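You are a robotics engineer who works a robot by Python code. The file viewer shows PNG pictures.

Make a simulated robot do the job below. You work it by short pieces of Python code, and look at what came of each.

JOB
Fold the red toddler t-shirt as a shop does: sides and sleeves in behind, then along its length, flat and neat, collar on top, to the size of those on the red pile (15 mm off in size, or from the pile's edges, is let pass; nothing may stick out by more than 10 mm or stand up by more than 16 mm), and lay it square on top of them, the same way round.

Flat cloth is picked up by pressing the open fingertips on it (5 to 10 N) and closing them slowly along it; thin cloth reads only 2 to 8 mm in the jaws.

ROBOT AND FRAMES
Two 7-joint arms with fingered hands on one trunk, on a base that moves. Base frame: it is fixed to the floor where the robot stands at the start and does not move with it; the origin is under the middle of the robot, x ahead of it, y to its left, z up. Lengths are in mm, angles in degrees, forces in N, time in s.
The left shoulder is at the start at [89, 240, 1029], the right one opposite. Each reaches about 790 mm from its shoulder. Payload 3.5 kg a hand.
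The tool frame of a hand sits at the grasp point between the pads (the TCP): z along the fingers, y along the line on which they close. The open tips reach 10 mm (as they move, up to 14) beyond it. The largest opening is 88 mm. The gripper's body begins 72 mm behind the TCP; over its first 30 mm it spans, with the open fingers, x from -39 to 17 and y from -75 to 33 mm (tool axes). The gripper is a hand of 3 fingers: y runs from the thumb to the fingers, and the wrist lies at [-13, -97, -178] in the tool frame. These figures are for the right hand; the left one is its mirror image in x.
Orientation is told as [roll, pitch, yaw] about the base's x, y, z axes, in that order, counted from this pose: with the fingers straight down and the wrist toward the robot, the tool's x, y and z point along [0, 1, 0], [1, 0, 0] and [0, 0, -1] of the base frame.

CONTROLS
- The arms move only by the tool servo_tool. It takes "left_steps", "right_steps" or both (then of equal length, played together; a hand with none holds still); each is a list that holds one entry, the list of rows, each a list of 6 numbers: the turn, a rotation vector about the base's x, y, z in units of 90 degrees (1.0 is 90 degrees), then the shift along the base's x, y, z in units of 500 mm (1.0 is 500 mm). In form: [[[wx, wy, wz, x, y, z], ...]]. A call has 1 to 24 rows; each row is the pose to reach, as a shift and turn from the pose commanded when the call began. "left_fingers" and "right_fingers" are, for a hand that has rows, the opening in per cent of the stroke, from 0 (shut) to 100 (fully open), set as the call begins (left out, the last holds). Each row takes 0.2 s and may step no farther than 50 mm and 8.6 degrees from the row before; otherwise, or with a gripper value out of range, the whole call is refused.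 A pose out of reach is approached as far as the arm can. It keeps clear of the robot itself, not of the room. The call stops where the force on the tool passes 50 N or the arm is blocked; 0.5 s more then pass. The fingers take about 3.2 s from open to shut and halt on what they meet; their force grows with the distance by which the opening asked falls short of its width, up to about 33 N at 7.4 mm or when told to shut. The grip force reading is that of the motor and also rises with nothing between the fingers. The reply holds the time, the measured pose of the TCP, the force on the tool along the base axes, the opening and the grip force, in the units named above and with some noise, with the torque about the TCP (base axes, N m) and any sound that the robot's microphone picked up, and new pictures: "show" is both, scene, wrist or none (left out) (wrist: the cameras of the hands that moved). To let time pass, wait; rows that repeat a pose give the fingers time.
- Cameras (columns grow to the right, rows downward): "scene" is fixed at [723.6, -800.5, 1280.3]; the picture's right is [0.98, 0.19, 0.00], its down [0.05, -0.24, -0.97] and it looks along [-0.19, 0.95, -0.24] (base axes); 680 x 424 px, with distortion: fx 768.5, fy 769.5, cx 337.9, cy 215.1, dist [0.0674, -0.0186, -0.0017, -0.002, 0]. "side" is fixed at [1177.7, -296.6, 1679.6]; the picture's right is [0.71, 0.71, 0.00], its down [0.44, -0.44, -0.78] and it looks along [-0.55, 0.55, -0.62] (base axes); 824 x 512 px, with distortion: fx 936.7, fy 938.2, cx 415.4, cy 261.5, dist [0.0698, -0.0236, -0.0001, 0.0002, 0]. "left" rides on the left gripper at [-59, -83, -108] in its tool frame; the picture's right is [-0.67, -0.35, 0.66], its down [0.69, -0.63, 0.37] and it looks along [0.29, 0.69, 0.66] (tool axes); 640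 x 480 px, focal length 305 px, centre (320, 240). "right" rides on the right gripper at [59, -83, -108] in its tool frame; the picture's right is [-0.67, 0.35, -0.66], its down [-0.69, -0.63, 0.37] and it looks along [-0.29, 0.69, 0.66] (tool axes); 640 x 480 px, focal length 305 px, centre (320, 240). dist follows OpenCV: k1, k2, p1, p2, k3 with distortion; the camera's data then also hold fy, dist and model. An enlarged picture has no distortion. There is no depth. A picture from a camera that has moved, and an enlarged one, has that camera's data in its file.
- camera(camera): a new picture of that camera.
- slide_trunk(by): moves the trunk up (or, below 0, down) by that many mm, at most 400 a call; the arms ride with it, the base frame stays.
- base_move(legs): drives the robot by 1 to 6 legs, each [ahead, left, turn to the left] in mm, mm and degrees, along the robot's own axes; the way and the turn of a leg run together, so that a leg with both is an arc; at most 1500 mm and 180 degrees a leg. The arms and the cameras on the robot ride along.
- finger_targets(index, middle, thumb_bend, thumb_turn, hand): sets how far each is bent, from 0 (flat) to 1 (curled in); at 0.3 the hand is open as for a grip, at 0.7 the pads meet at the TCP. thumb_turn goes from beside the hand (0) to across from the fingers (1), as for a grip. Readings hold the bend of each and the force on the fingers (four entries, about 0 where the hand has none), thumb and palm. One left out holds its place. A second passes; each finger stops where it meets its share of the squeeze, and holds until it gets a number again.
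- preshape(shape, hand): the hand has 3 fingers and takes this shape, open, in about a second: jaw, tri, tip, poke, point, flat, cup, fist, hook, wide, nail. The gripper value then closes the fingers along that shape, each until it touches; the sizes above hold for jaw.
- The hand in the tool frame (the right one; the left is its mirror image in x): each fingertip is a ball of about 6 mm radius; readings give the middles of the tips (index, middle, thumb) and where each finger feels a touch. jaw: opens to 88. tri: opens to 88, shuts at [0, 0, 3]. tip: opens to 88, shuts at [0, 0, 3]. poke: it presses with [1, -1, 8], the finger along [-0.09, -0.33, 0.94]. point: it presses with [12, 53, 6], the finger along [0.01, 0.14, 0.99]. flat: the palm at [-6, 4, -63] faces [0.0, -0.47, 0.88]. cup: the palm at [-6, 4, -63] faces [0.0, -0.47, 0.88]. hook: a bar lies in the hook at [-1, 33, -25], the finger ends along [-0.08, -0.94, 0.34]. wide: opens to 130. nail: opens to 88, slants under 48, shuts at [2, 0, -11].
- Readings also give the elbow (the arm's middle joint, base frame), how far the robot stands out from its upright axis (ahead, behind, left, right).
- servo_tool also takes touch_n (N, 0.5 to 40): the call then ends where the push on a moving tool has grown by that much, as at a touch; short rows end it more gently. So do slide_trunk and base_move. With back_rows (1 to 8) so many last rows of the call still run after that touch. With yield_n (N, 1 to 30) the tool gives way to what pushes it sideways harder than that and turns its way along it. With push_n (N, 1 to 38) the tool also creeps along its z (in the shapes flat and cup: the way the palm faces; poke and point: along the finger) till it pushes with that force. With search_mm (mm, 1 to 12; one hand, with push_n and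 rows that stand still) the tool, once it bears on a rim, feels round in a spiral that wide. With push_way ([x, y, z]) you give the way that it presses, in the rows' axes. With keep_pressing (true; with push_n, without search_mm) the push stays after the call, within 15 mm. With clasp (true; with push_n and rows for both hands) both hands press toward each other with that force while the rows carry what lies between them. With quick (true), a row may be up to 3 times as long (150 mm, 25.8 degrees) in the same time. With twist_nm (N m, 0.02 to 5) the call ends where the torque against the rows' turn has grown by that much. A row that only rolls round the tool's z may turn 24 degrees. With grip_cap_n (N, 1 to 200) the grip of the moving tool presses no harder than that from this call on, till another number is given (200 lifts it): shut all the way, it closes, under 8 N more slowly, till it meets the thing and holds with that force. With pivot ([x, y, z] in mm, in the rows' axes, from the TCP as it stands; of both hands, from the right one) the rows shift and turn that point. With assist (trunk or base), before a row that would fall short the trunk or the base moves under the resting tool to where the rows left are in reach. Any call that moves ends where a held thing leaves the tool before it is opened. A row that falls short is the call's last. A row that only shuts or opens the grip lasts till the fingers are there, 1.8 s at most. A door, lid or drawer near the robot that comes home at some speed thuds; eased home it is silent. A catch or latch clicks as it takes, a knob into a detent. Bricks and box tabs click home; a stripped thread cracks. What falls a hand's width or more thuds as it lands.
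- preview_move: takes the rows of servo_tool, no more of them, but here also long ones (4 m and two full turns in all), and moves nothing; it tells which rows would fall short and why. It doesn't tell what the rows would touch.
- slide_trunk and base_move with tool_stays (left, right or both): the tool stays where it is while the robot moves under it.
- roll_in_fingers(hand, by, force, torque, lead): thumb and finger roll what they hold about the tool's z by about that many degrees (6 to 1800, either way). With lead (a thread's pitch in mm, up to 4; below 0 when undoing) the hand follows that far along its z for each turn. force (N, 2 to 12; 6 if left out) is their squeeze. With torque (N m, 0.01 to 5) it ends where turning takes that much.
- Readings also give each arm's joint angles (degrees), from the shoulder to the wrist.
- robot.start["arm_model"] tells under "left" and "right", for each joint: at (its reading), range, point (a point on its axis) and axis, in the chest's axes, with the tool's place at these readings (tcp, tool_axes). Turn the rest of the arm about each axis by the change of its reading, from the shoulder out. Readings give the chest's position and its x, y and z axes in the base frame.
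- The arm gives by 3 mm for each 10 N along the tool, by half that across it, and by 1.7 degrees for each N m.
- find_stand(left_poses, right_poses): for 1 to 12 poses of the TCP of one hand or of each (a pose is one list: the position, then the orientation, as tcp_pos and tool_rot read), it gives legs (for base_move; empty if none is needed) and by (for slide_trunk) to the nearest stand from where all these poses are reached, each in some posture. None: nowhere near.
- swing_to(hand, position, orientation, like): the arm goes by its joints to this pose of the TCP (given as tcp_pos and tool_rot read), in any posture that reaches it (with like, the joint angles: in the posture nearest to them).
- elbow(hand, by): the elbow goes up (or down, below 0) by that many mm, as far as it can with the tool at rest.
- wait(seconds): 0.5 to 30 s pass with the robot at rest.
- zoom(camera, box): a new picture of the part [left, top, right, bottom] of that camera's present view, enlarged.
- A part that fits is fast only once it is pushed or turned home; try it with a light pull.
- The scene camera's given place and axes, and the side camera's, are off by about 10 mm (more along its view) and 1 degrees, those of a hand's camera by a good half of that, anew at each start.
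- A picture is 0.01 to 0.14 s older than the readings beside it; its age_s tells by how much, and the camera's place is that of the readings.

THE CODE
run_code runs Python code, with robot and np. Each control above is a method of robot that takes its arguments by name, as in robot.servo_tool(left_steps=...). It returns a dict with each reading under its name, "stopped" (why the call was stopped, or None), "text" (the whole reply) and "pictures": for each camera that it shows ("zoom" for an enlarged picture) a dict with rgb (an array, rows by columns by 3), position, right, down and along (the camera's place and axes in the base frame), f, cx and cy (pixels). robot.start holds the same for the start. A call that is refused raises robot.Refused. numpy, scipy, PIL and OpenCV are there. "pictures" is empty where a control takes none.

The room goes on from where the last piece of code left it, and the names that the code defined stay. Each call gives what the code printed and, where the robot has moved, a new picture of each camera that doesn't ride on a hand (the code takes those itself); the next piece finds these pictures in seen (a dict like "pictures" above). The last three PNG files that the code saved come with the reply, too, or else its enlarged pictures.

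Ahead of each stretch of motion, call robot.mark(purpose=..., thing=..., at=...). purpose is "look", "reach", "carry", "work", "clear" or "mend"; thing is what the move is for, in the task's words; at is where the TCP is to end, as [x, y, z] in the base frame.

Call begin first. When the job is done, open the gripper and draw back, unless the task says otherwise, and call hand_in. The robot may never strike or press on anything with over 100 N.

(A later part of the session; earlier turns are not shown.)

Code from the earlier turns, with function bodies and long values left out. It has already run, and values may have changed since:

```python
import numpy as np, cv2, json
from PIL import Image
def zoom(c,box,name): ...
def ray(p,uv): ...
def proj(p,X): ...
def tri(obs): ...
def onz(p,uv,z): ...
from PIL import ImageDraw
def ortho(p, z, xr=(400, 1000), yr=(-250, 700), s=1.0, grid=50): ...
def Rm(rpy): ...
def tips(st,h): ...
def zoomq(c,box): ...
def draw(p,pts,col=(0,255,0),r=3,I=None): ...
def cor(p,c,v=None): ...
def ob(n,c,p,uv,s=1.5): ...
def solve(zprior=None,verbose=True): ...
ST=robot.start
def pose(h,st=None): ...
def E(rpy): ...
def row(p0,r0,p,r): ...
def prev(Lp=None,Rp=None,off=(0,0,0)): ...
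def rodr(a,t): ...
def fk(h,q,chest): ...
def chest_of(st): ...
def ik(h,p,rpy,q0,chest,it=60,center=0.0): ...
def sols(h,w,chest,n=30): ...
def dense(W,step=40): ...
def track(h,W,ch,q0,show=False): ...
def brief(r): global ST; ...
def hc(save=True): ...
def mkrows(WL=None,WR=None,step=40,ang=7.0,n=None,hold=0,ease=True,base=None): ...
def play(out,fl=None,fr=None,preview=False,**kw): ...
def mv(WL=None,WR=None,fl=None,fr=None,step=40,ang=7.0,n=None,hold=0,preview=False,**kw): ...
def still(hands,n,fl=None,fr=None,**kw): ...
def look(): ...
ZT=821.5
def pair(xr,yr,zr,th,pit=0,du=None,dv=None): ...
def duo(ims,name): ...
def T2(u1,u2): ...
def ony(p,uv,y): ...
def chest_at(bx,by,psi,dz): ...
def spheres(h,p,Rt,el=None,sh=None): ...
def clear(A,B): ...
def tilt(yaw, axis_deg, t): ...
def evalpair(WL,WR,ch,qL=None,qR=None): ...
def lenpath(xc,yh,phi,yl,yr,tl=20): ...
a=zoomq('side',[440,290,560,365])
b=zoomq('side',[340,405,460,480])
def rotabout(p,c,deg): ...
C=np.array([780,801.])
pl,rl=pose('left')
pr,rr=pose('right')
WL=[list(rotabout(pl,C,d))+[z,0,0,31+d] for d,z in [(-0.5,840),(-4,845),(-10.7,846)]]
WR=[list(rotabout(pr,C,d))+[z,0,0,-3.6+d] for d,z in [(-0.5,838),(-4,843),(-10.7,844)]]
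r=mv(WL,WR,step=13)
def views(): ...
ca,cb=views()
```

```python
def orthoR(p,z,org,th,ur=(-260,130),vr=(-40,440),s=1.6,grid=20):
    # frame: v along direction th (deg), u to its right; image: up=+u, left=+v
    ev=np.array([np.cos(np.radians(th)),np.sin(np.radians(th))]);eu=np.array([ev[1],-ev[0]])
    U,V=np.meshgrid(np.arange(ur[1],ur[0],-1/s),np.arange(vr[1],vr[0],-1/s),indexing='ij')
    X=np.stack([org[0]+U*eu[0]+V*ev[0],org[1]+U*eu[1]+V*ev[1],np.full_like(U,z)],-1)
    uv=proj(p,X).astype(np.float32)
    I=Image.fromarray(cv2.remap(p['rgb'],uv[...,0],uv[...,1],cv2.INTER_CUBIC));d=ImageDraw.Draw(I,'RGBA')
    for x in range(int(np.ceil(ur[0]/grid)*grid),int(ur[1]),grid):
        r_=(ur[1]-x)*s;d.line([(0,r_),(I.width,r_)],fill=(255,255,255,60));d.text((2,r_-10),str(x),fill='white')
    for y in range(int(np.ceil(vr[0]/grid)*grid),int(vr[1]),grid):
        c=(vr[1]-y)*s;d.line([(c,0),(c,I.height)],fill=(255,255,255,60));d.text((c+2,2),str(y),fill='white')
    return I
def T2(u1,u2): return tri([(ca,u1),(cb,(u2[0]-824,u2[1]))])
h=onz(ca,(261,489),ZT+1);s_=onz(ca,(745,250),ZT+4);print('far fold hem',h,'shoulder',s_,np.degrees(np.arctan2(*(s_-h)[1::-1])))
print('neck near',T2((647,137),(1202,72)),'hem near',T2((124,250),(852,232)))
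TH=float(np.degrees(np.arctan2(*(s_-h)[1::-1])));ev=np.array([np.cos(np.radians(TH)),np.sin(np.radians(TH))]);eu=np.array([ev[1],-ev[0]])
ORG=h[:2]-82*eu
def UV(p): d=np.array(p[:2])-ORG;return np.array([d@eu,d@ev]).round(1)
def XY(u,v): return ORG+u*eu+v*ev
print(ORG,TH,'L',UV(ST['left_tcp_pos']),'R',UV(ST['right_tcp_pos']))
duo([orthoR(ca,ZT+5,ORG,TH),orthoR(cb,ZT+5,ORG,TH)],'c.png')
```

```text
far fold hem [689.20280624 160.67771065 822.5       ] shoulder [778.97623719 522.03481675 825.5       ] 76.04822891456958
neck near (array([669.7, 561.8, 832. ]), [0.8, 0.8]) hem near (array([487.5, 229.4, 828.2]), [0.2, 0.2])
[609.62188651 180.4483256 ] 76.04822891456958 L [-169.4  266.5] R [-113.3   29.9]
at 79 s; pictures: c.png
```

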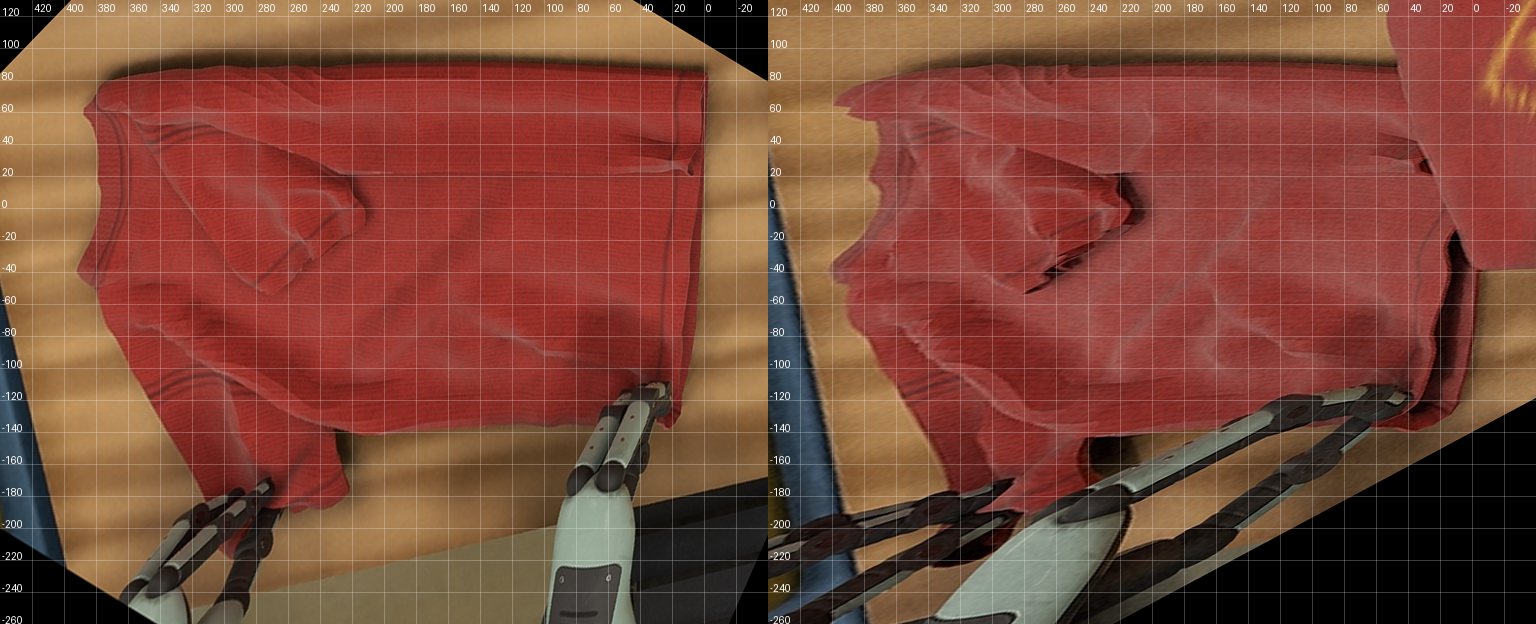

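```python
PH=TH-90
def wp(u,v,z,yaw,t,ax=None): return list(XY(u,v))+[z]+tilt(PH+yaw,PH if ax is None else ax,t)
WL=[wp(-152,272,880,30,2),wp(-112,277,916,17,7),wp(-70,279,927,0,12),wp(-25,279,900,-18,18),wp(6,279,864,-30,22)]
WR=[wp(-102,27,852,0,2),wp(-80,23,872,0,6),wp(-58,20,882,0,10),wp(-36,19,874,0,15),wp(-18,18,856,0,18)]
print(evalpair(WL,WR,chest_of(ST),ST['left_joint angles'],ST['right_joint angles']))
mv(WL,WR,step=16,preview=True)
robot.mark(purpose='work',thing='red toddler t-shirt, fold the near side and sleeve in',at=WL[-1][:3])
r=mv(WL,WR,step=16,ang=5.5)
Q=look();ca,cb=views()
duo([orthoR(ca,ZT+5,ORG,TH,ur=(-160,130)),orthoR(cb,ZT+5,ORG,TH,ur=(-160,130))],'c.png')
```

```text
(0, 19, 35)
every row is in reach
left fingertips at the last pose, as now bent (base frame): [[681.0, 444.0, 860.0], [688.0, 454.0, 857.0], [676.0, 455.0, 863.0]]
right fingertips at the last pose, as now bent (base frame): [[604.0, 205.0, 850.0], [598.0, 192.0, 852.0], [595.0, 203.0, 856.0]]
t 83.2 stopped: None
left [683.1, 449.5, 864.0] [-11.6, 18.7, -46.1] F [0.5, -0.4, 0.8] w 0.0 g 14.6 ff [0.0, 0.0, 0.0, 0.0, 0.0, 0.0] q [ 53.  25. -31.  60.  89. -96.  13.]
right [596.2, 201.8, 855.7] [0.2, 17.8, -13.9] F [0.7, 0.1, 1.5] w 4.8 g 13.7 ff [0.0, 0.1, 0.0, 0.0, 0.1, 0.1] q [  38.   20.  -36.   96.   63. -123.  102.]
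  > left joints allow a turn about the tool's z of: [30.0, -110.0]
  > right joints allow a turn about the tool's z of: [40.0, -140.0]
at 83 s; pictures: scene, side, hands.png, a.png, c.png
```

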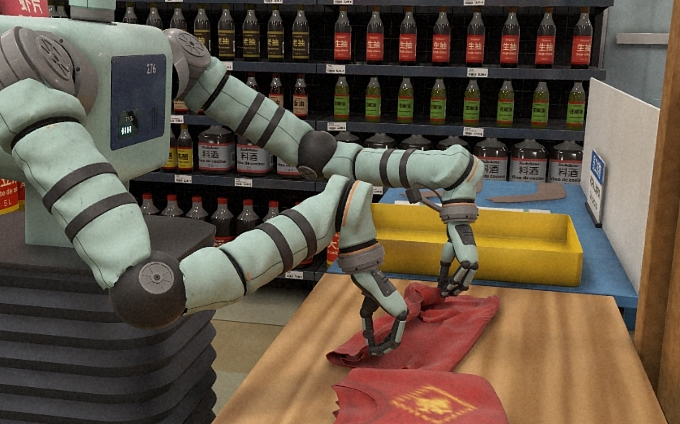

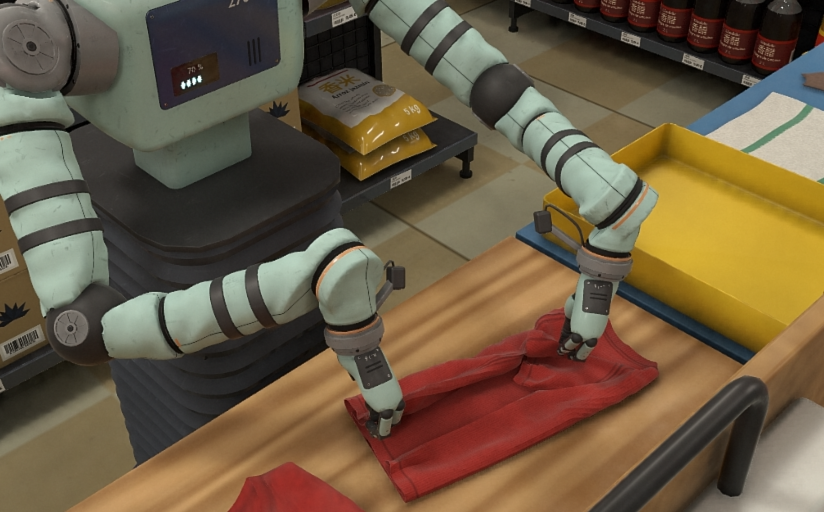

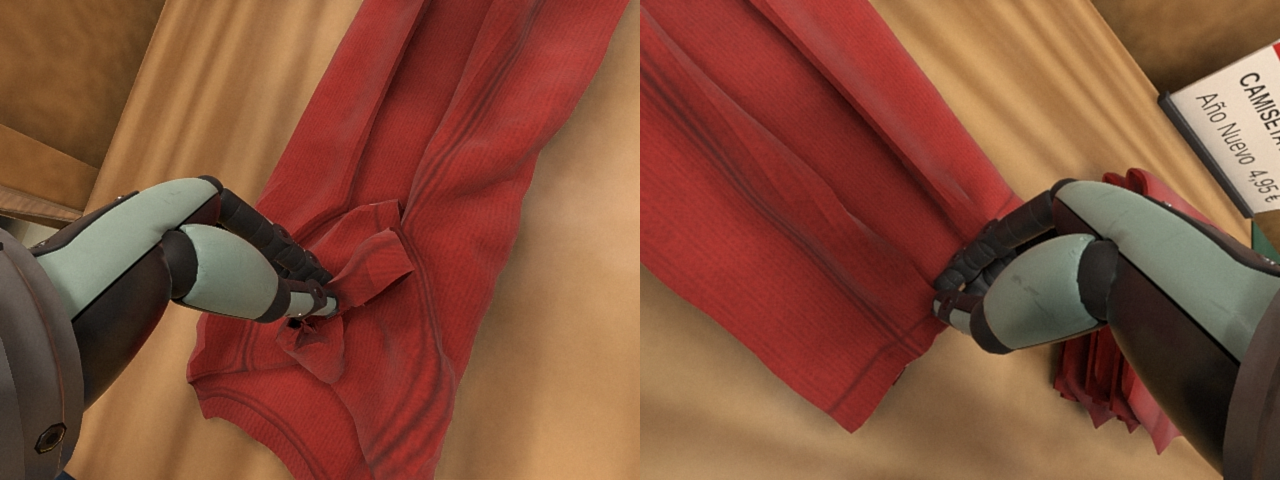

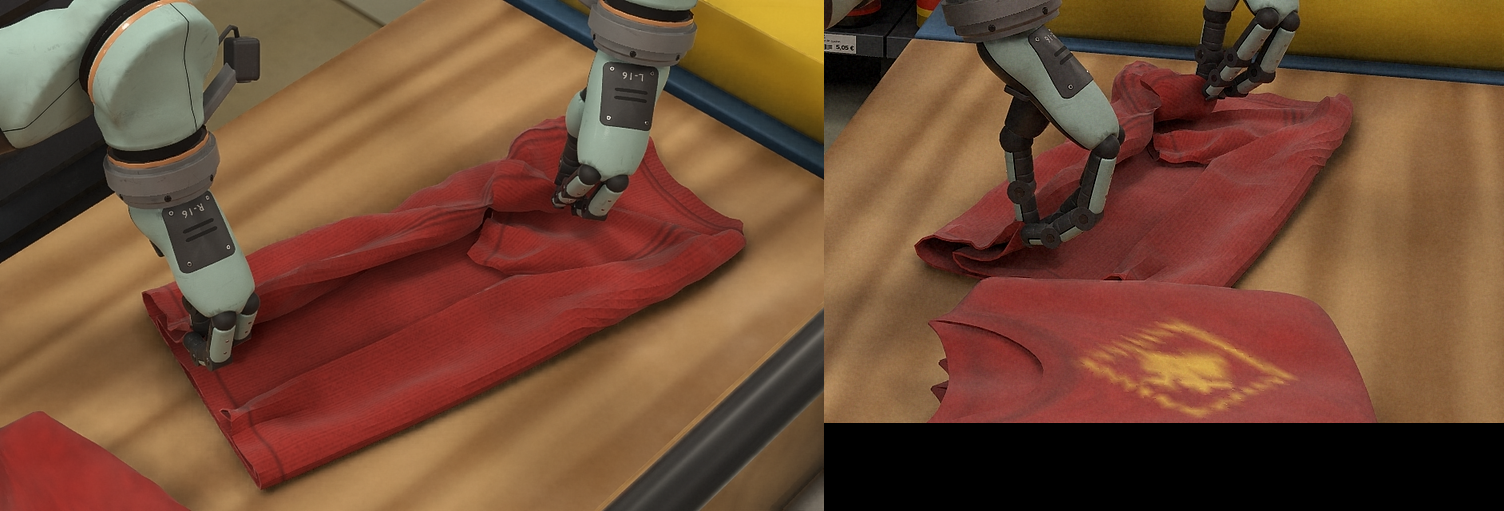

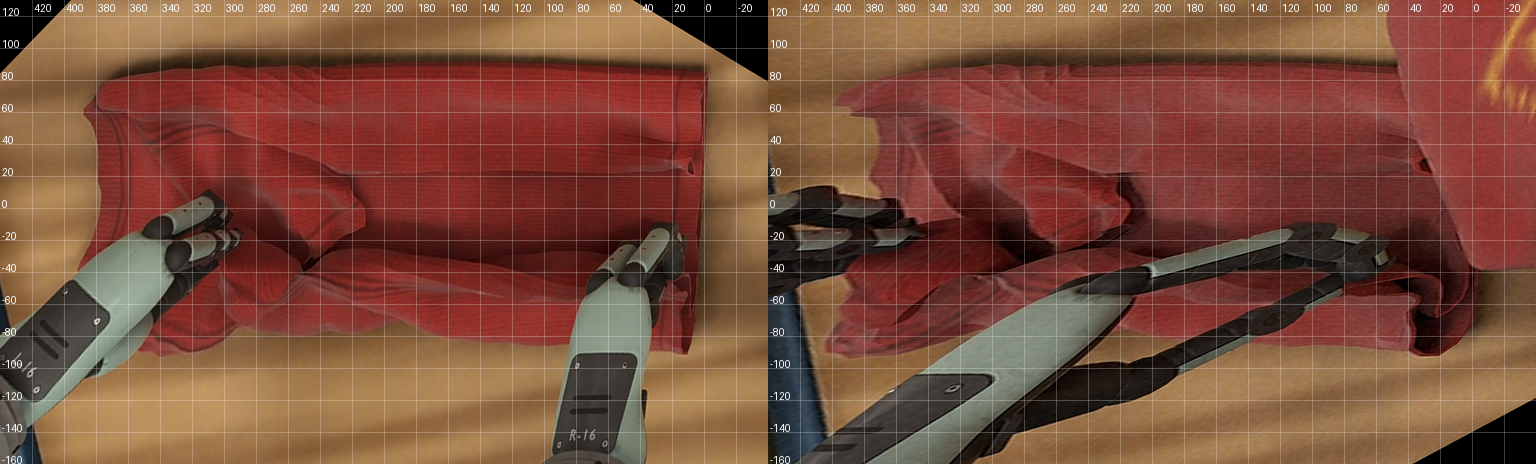

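```python
def hortho(z=10,name='c.png',ur=(-130,120),vr=(-20,420),s=1.75):
    duo([orthoR(cor(Q['left'],'left'),ZT+z,ORG,TH,ur=ur,vr=vr,s=s),orthoR(cor(Q['right'],'right'),ZT+z,ORG,TH,ur=ur,vr=vr,s=s)],name)
hortho()
a=zoomq('left',[230,160,550,480]);b=zoomq('scene',[315,270,475,370]);duo([a['rgb'],b['rgb']],'b.png')
print(UV(cor(Q['left'],'left')['position']),UV(cor(Q['right'],'right')['position']))
```

```text
[-53.5 270. ] [-63.1  73.9]
at 83 s; pictures: c.png, b.png
```

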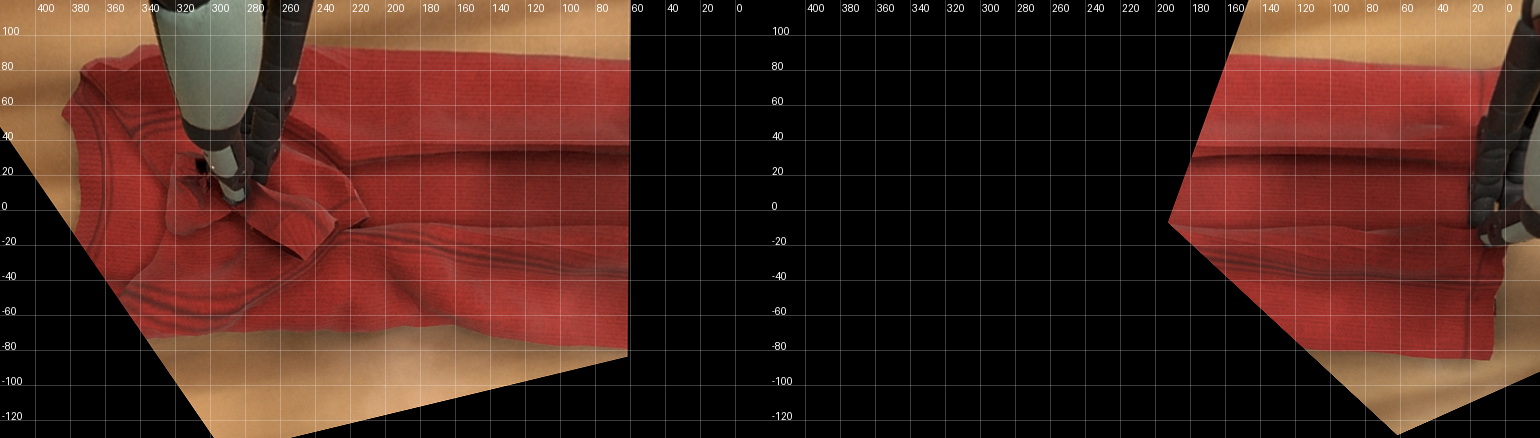

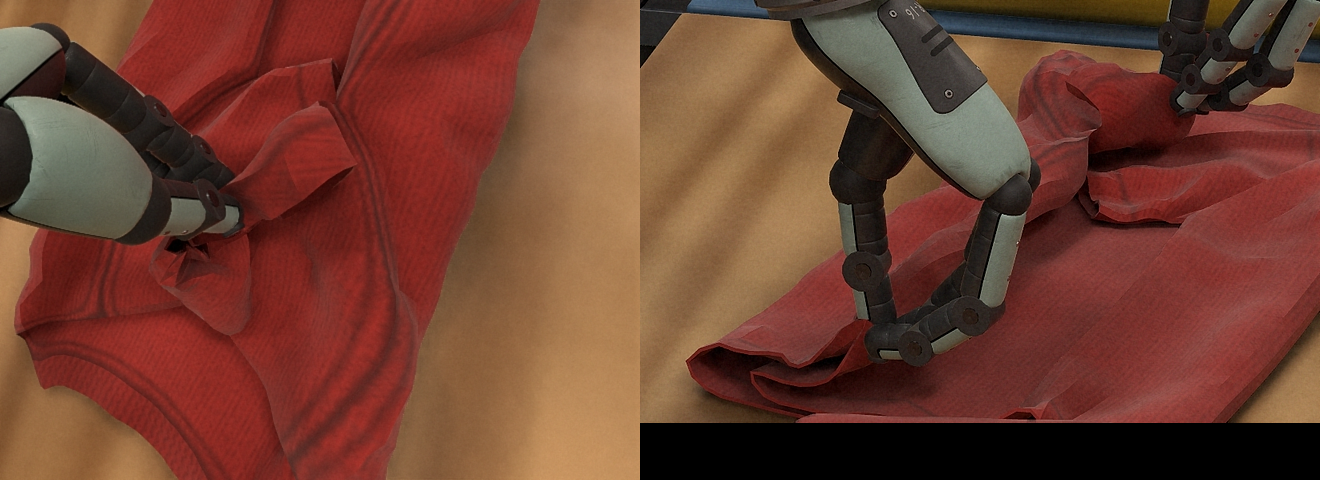

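```python
WL=[wp(11,279,856,-32,29),wp(14,279,849,-33,35)]
WR=[wp(-13,18,849,0,21),wp(-10,18,843,0,24)]
print(evalpair(WL+[wp(65,270,900,-33,30)],WR+[wp(15,18,890,0,20)],chest_of(ST),ST['left_joint angles'],ST['right_joint angles']))
robot.mark(purpose='work',thing='red toddler t-shirt, fold the near side and sleeve in',at=WL[-1][:3])
r=mv(WL,WR,step=7,ang=4.5)
robot.mark(purpose='clear',thing='red toddler t-shirt',at=wp(50,272,900,0,0)[:3])
BL=[wp(14,279,849,-33,35),wp(14,279,850,-33,35),wp(15,279,851,-33,35),wp(18,278,852,-33,35),wp(26,276,854,-33,34),wp(37,274,858,-33,32),wp(47,272,867,-33,28),wp(53,272,881,-32,22),wp(54,273,897,-30,16),wp(52,274,908,-28,11),wp(50,275,913,-27,8)]
BR=[wp(-10,18,843,0,24),wp(-10,18,844,0,24),wp(-10,18,845,0,24),wp(-9,18,847,0,24),wp(-6,18,851,0,23),wp(-2,17,859,0,21),wp(1,16,870,0,18),wp(2,14,884,2,14),wp(2,12,898,5,10),wp(2,10,908,8,6),wp(2,9,913,10,4)]
r=play({'left':np.array(BL),'right':np.array(BR)},fl=20,fr=24)
print(r['left_fingertips'],r['right_fingertips'])
Q=look();ca,cb=views();hortho()
```

```text
(27, 2, 143)
t 84.7 stopped: None
left [692.1, 447.9, 850.0] [-19.4, 27.7, -51.4] F [0.9, -1.2, 0.8] w 0.0 g 14.0 ff [0.1, 0.0, 0.0, 0.0, 0.0, 0.1] q [ 71.  12. -24.  14.  86. -96.  -7.]
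right [604.8, 200.0, 842.4] [-0.3, 23.9, -14.1] F [1.3, 0.6, 0.0] w 4.8 g 14.5 ff [0.0, 0.0, 0.1, 0.0, 0.1, 0.1] q [  40.   19.  -35.   88.   66. -120.   98.]
  > left joints allow a turn about the tool's z of: [0.0, -80.0]
  > right joints allow a turn about the tool's z of: [50.0, -120.0]
t 86.1 stopped: None
left [688.8, 448.2, 851.0] [-20.2, 28.7, -51.8] F [1.1, -2.0, 0.9] w 18.6 g 0.1 ff [0.1, 0.0, 0.1, 0.0, 0.0, 0.0] q [ 72.  12. -28.  13.  90. -98.  -6.]
right [605.2, 199.5, 847.3] [0.0, 24.6, -13.9] F [0.8, 0.3, 0.8] w 20.5 g 0.0 ff [0.0, 0.0, 0.1, 0.0, 0.0, 0.0] q [  40.   19.  -34.   88.   68. -122.   99.]
  > left hand out of reach, approached as far as the arm can: row 4 (row 4: the arm is stretched; short by 6.0 mm and 1.0 degrees)
  > left joints allow a turn about the tool's z of: [0.0, -80.0]
  > right joints allow a turn about the tool's z of: [50.0, -120.0]
[[-4.3, 14.5, 2.7], [10.2, 15.0, 3.7], [-0.3, -15.7, 3.1]] [[5.1, 16.1, 4.6], [-8.6, 15.5, 2.7], [0.5, -18.3, 2.9]]
at 86 s; pictures: scene, side, hands.png, a.png, c.png
```

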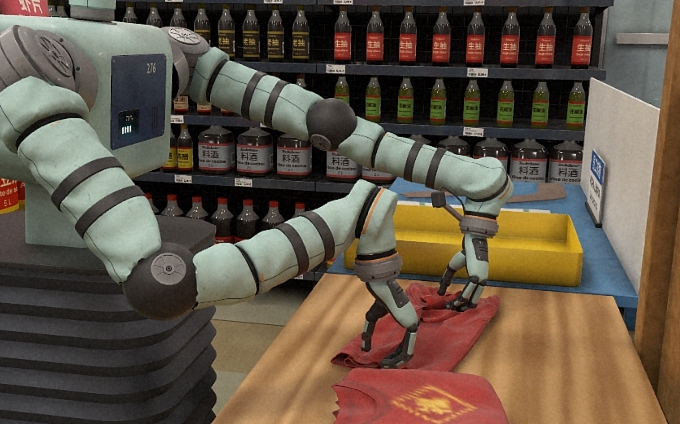

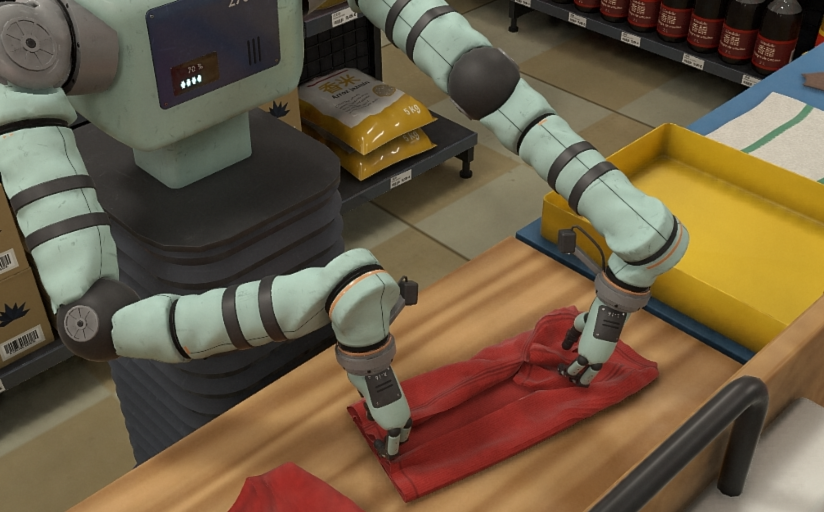

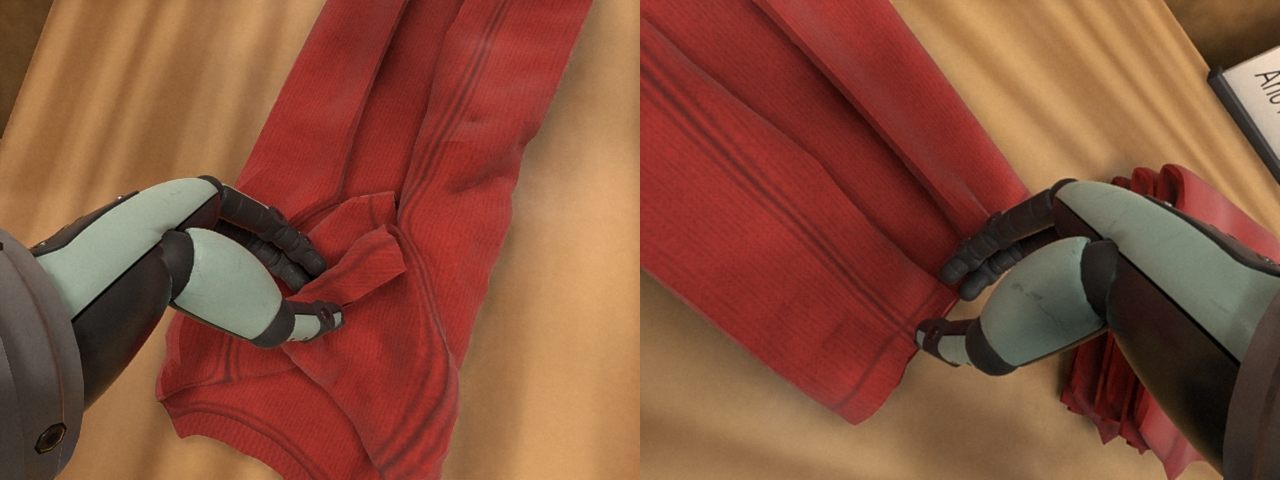

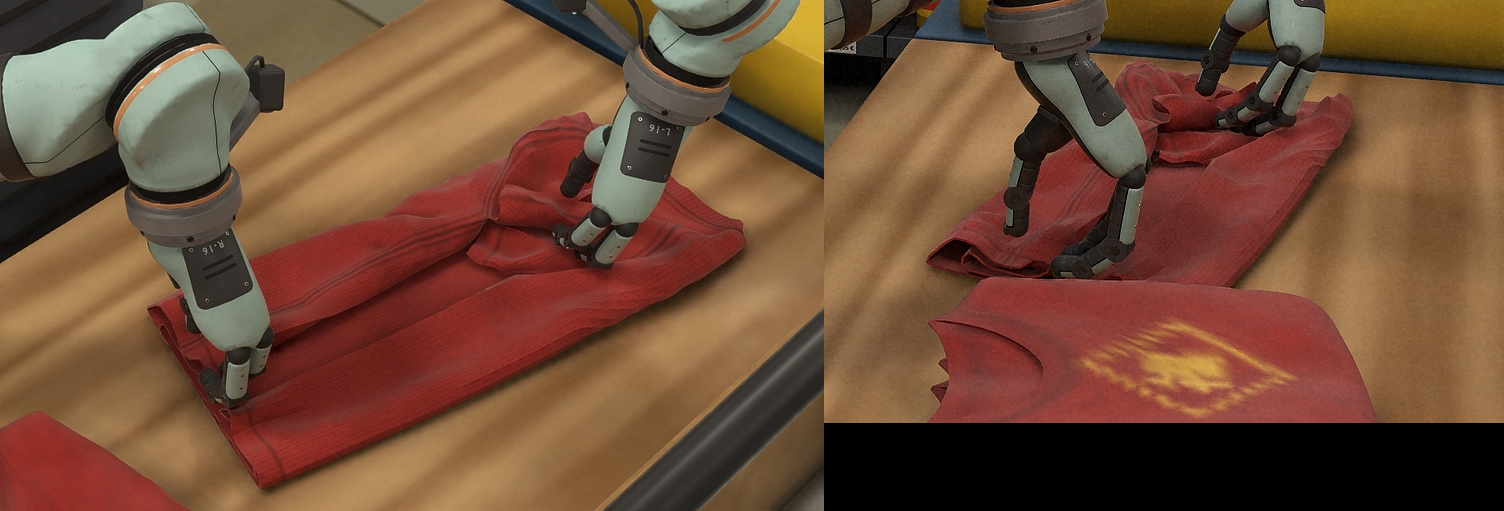

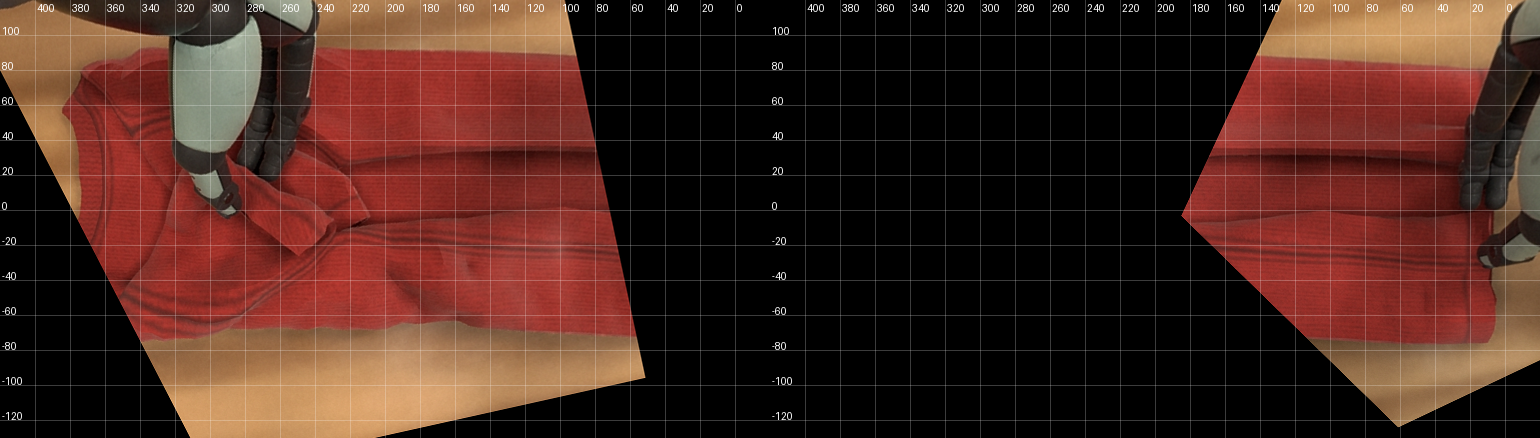

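```python
WL=[wp(15,279,860,-33,29),wp(20,279,885,-30,17),wp(15,285,930,-22,0)]
WR=[wp(-8,18,856,0,21),wp(-5,15,880,3,13),wp(0,5,925,12,0)]
print(evalpair(WL,WR,chest_of(ST),ST['left_joint angles'],ST['right_joint angles']))
robot.mark(purpose='clear',thing='red toddler t-shirt',at=WL[-1][:3])
r=mv(WL,WR,step=20,ang=6)
Q=look();ca,cb=views();hortho()
```

```text
(0, 32, 145)
t 88.2 stopped: None
left [690.0, 453.7, 930.3] [-0.2, 0.0, -36.3] F [1.0, 0.1, 0.3] w 18.6 g 0.1 ff [0.0, 0.0, 0.1, 0.1, 0.0, 0.0] q [ 43.  33. -26.  90.  73. -85.  24.]
right [610.2, 186.2, 924.8] [0.2, -0.3, -1.9] F [2.4, -1.0, -0.3] w 20.5 g 0.0 ff [0.1, 0.1, 0.0, 0.1, 0.0, 0.0] q [  37.   29.  -37.  113.   53. -115.   92.]
  > left joints allow a turn about the tool's z of: [90.0, -140.0]
  > right joints allow a turn about the tool's z of: [60.0, -310.0]
at 88 s; pictures: scene, side, hands.png, a.png, c.png
```

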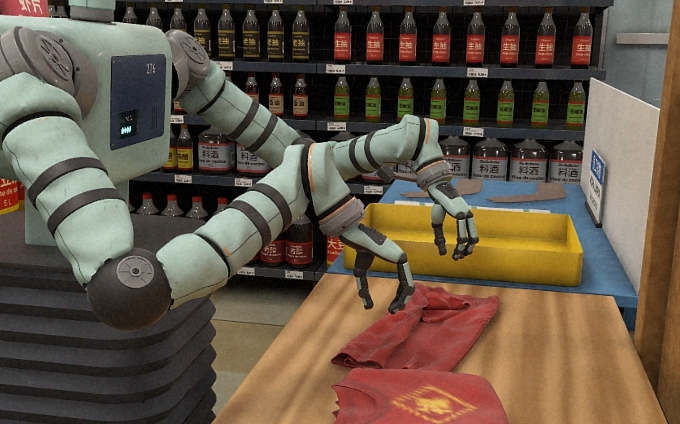

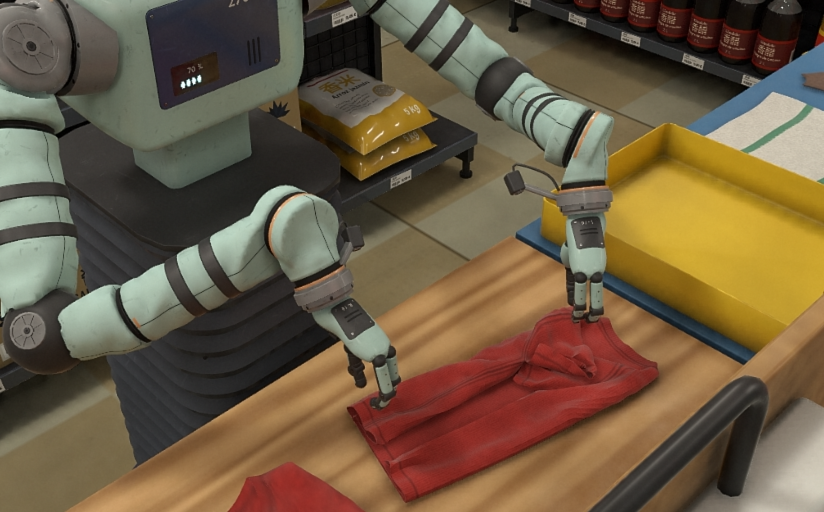

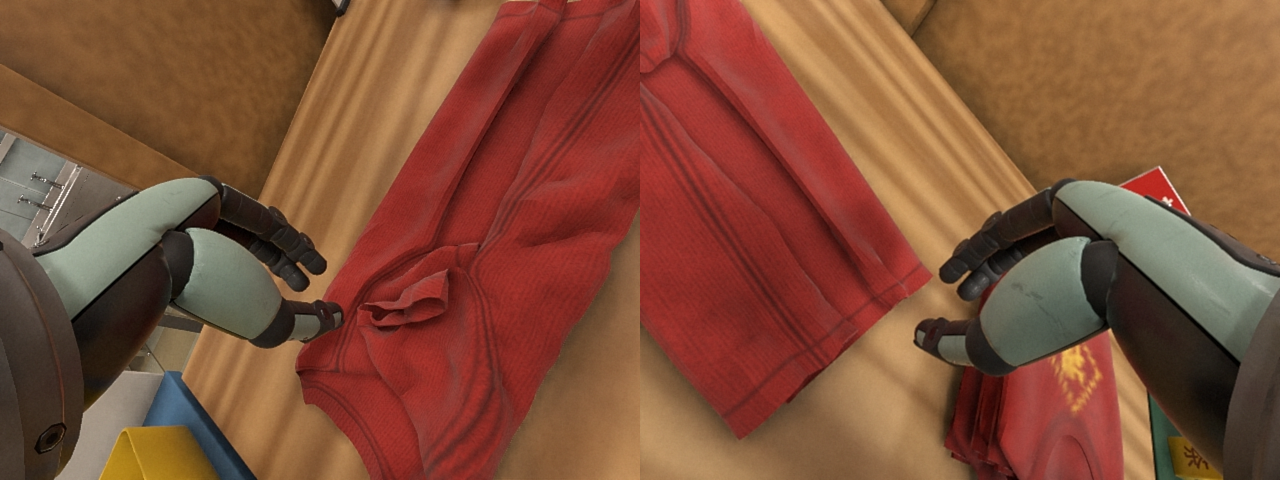

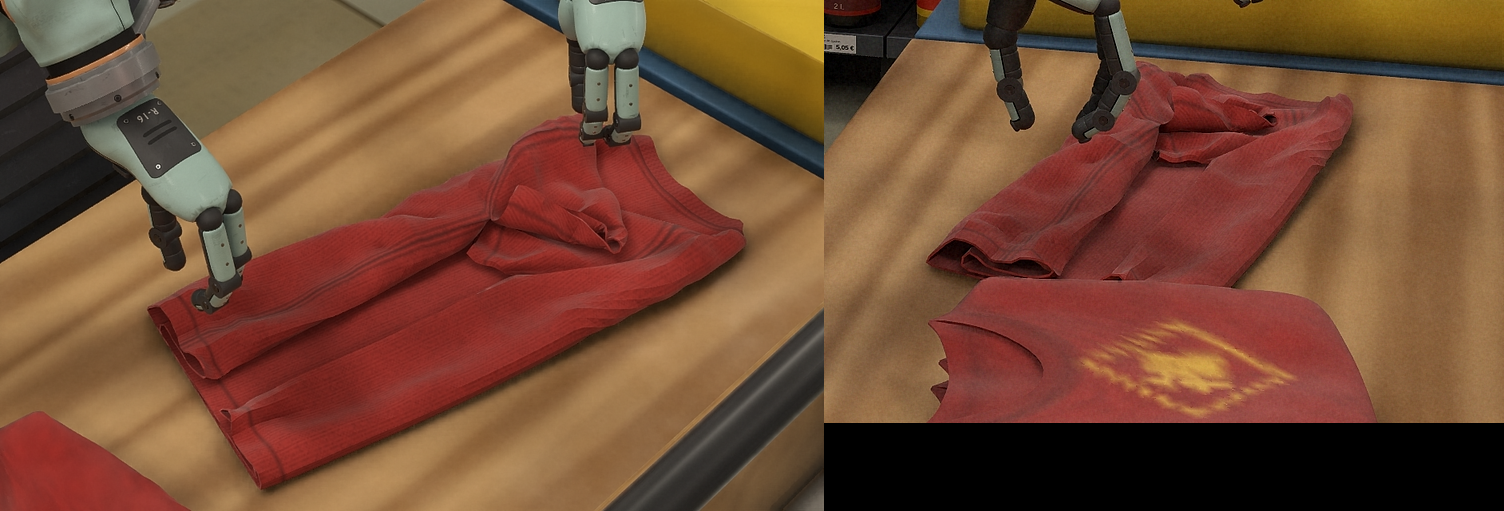

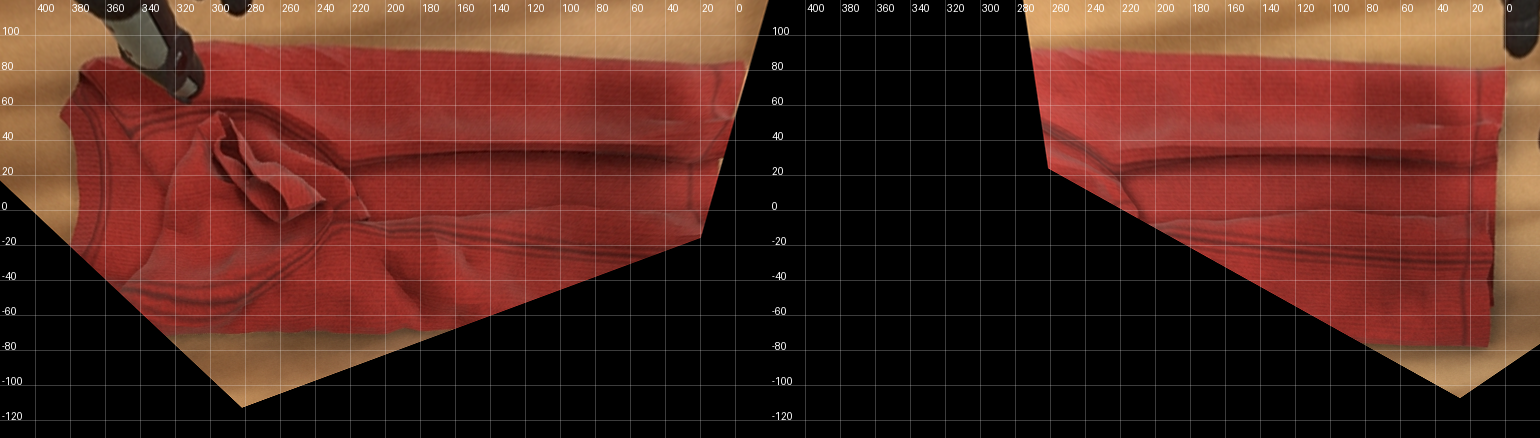

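```python
za=zoomq('left',[330,200,530,350]);zb=zoomq('side',[500,300,640,387]);zc=zoomq('scene',[395,272,505,340])
duo([za['rgb'],zb['rgb']],'a.png');Image.fromarray(zc['rgb']).save('b.png')
za=cor(za,'left');zb=cor(zb,'side');zc=cor(zc,'scene')
```

```text
at 88 s; pictures: a.png, b.png
```

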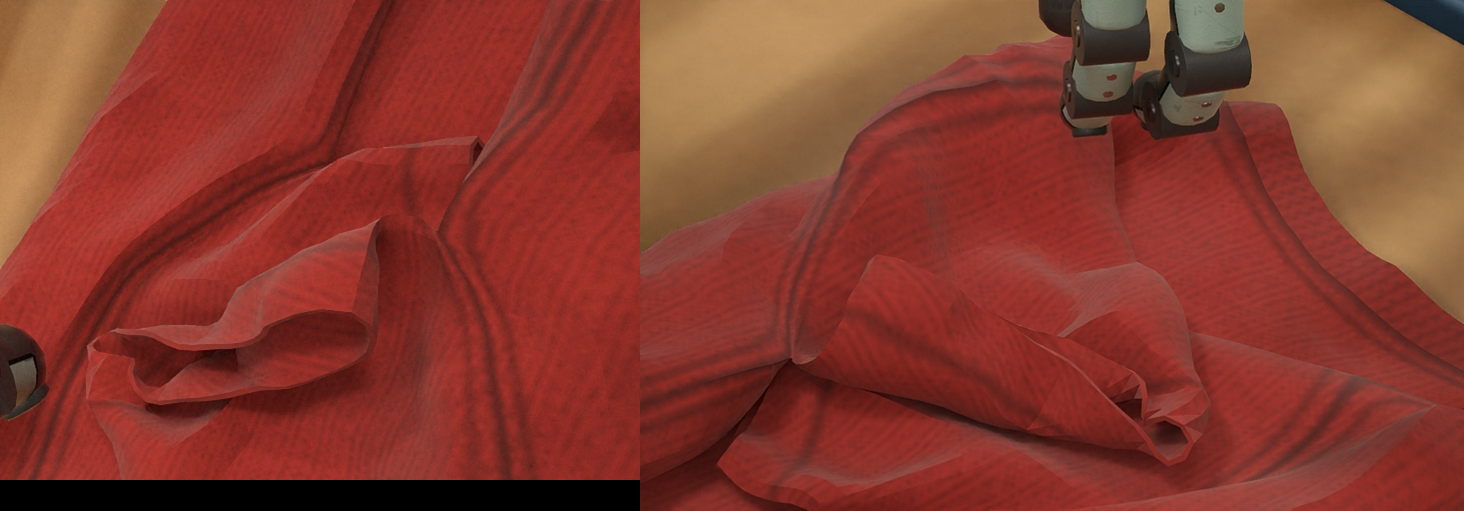

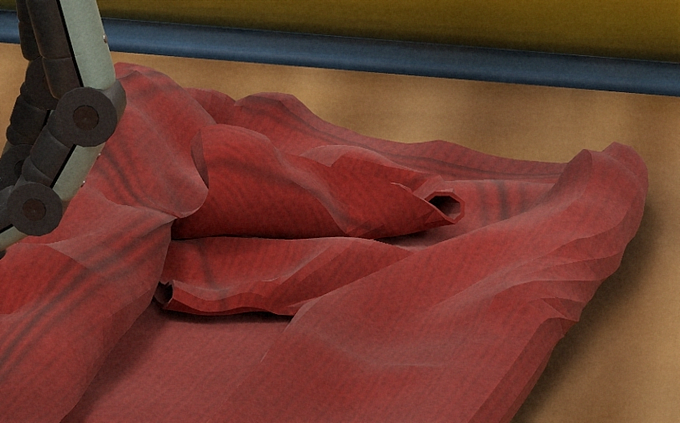

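```python
def show(n,obs):
    X,e=tri(obs);print(n,'uv',UV(X),'h',round(X[2]-ZT,1),e)
show('cuff low corner',[(za,(379,220)),(zb,(876-640,256)),(zc,(203,128))])
show('cuff top corner',[(za,(115,330)),(zb,(1168-640,464)),(zc,(453,221))])
show('armpit near',[(za,(441,234)),(zb,(793-640,358)),(zc,(177,217))])
show('first cuff low corner',[(za,(480,138)),(zb,(718-640,462)),(zc,(158,300))])
show('shoulder roll',[(zb,(1040-640,45)),(zc,(122,64))])
show('neck near',[(zb,(1277-640,105)),(zc,(290,95))])
show('far armpit',[(za,(332,158)),(zc,(298,315))])
print(ST['left_fingertips'])
```

```text
cuff low corner uv [-10.8 243.5] h 47.3 [5.2, 6.6, 2.4]
cuff top corner uv [ 47.3 287.6] h 14.5 [0.6, 0.7, 0.9]
armpit near uv [-13.8 233. ] h 23.1 [0.4, 0.4, 0.5]
first cuff low corner uv [ -7.5 208.5] h 9.7 [2.5, 0.9, 3.1]
shoulder roll uv [-67.2 341.9] h 25.4 [0.1, 0.1]
neck near uv [-31.5 386.3] h 10.1 [2.6, 2.6]
far armpit uv [ 24.1 224. ] h 5.1 [1.2, 1.2]
[[-4.3, 14.5, 2.7], [10.2, 15.0, 3.7], [-0.3, -15.7, 3.1]]
at 88 s; pictures: none, as the robot has not moved
```

```python
H=lambda h: ZT+10+h   # TCP height for a fingertip underside h above the table
WL=[wp(-14,290,H(65),20,0),wp(-24,283,H(36),40,0),wp(0,258,H(30),41,0),wp(20,239,H(19),41,0),wp(29,231,H(10),41,0)]
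print(evalpair(WL,[np.concatenate(pose('right'))]*5,chest_of(ST),ST['left_joint angles'],ST['right_joint angles']))
```

```text
(0, 32, 66)
at 88 s; pictures: none, as the robot has not moved
```

```python
robot.mark(purpose='work',thing='red toddler t-shirt, smooth the folded sleeve',at=WL[-1][:3])
r=mv(WL,None,step=13,ang=7)
print(r['left_fingertips'])
Q=look();ca,cb=views();hortho()
```

```text
t 92.3 stopped: None
left [693.9, 397.3, 841.9] [0.4, -0.1, 27.4] F [1.4, -0.9, 1.6] w 18.6 g 0.1 ff [0.0, 0.0, 0.0, 0.0, 0.0, 0.0] q [  44.   10.  -35.   75.   29. -104.  101.]
right [610.4, 185.6, 925.1] [0.3, -0.3, -1.9] F [2.1, -0.7, -0.7] w 20.5 g 0.1 ff [0.1, 0.1, 0.1, 0.1, 0.1, 0.0] q [  37.   29.  -37.  113.   53. -115.   92.]
  > left joints allow a turn about the tool's z of: [130.0, -60.0]
[[-4.3, 14.5, 2.7], [10.2, 15.0, 3.7], [-0.3, -15.7, 3.1]]
at 92 s; pictures: scene, side, hands.png, a.png, c.png
```

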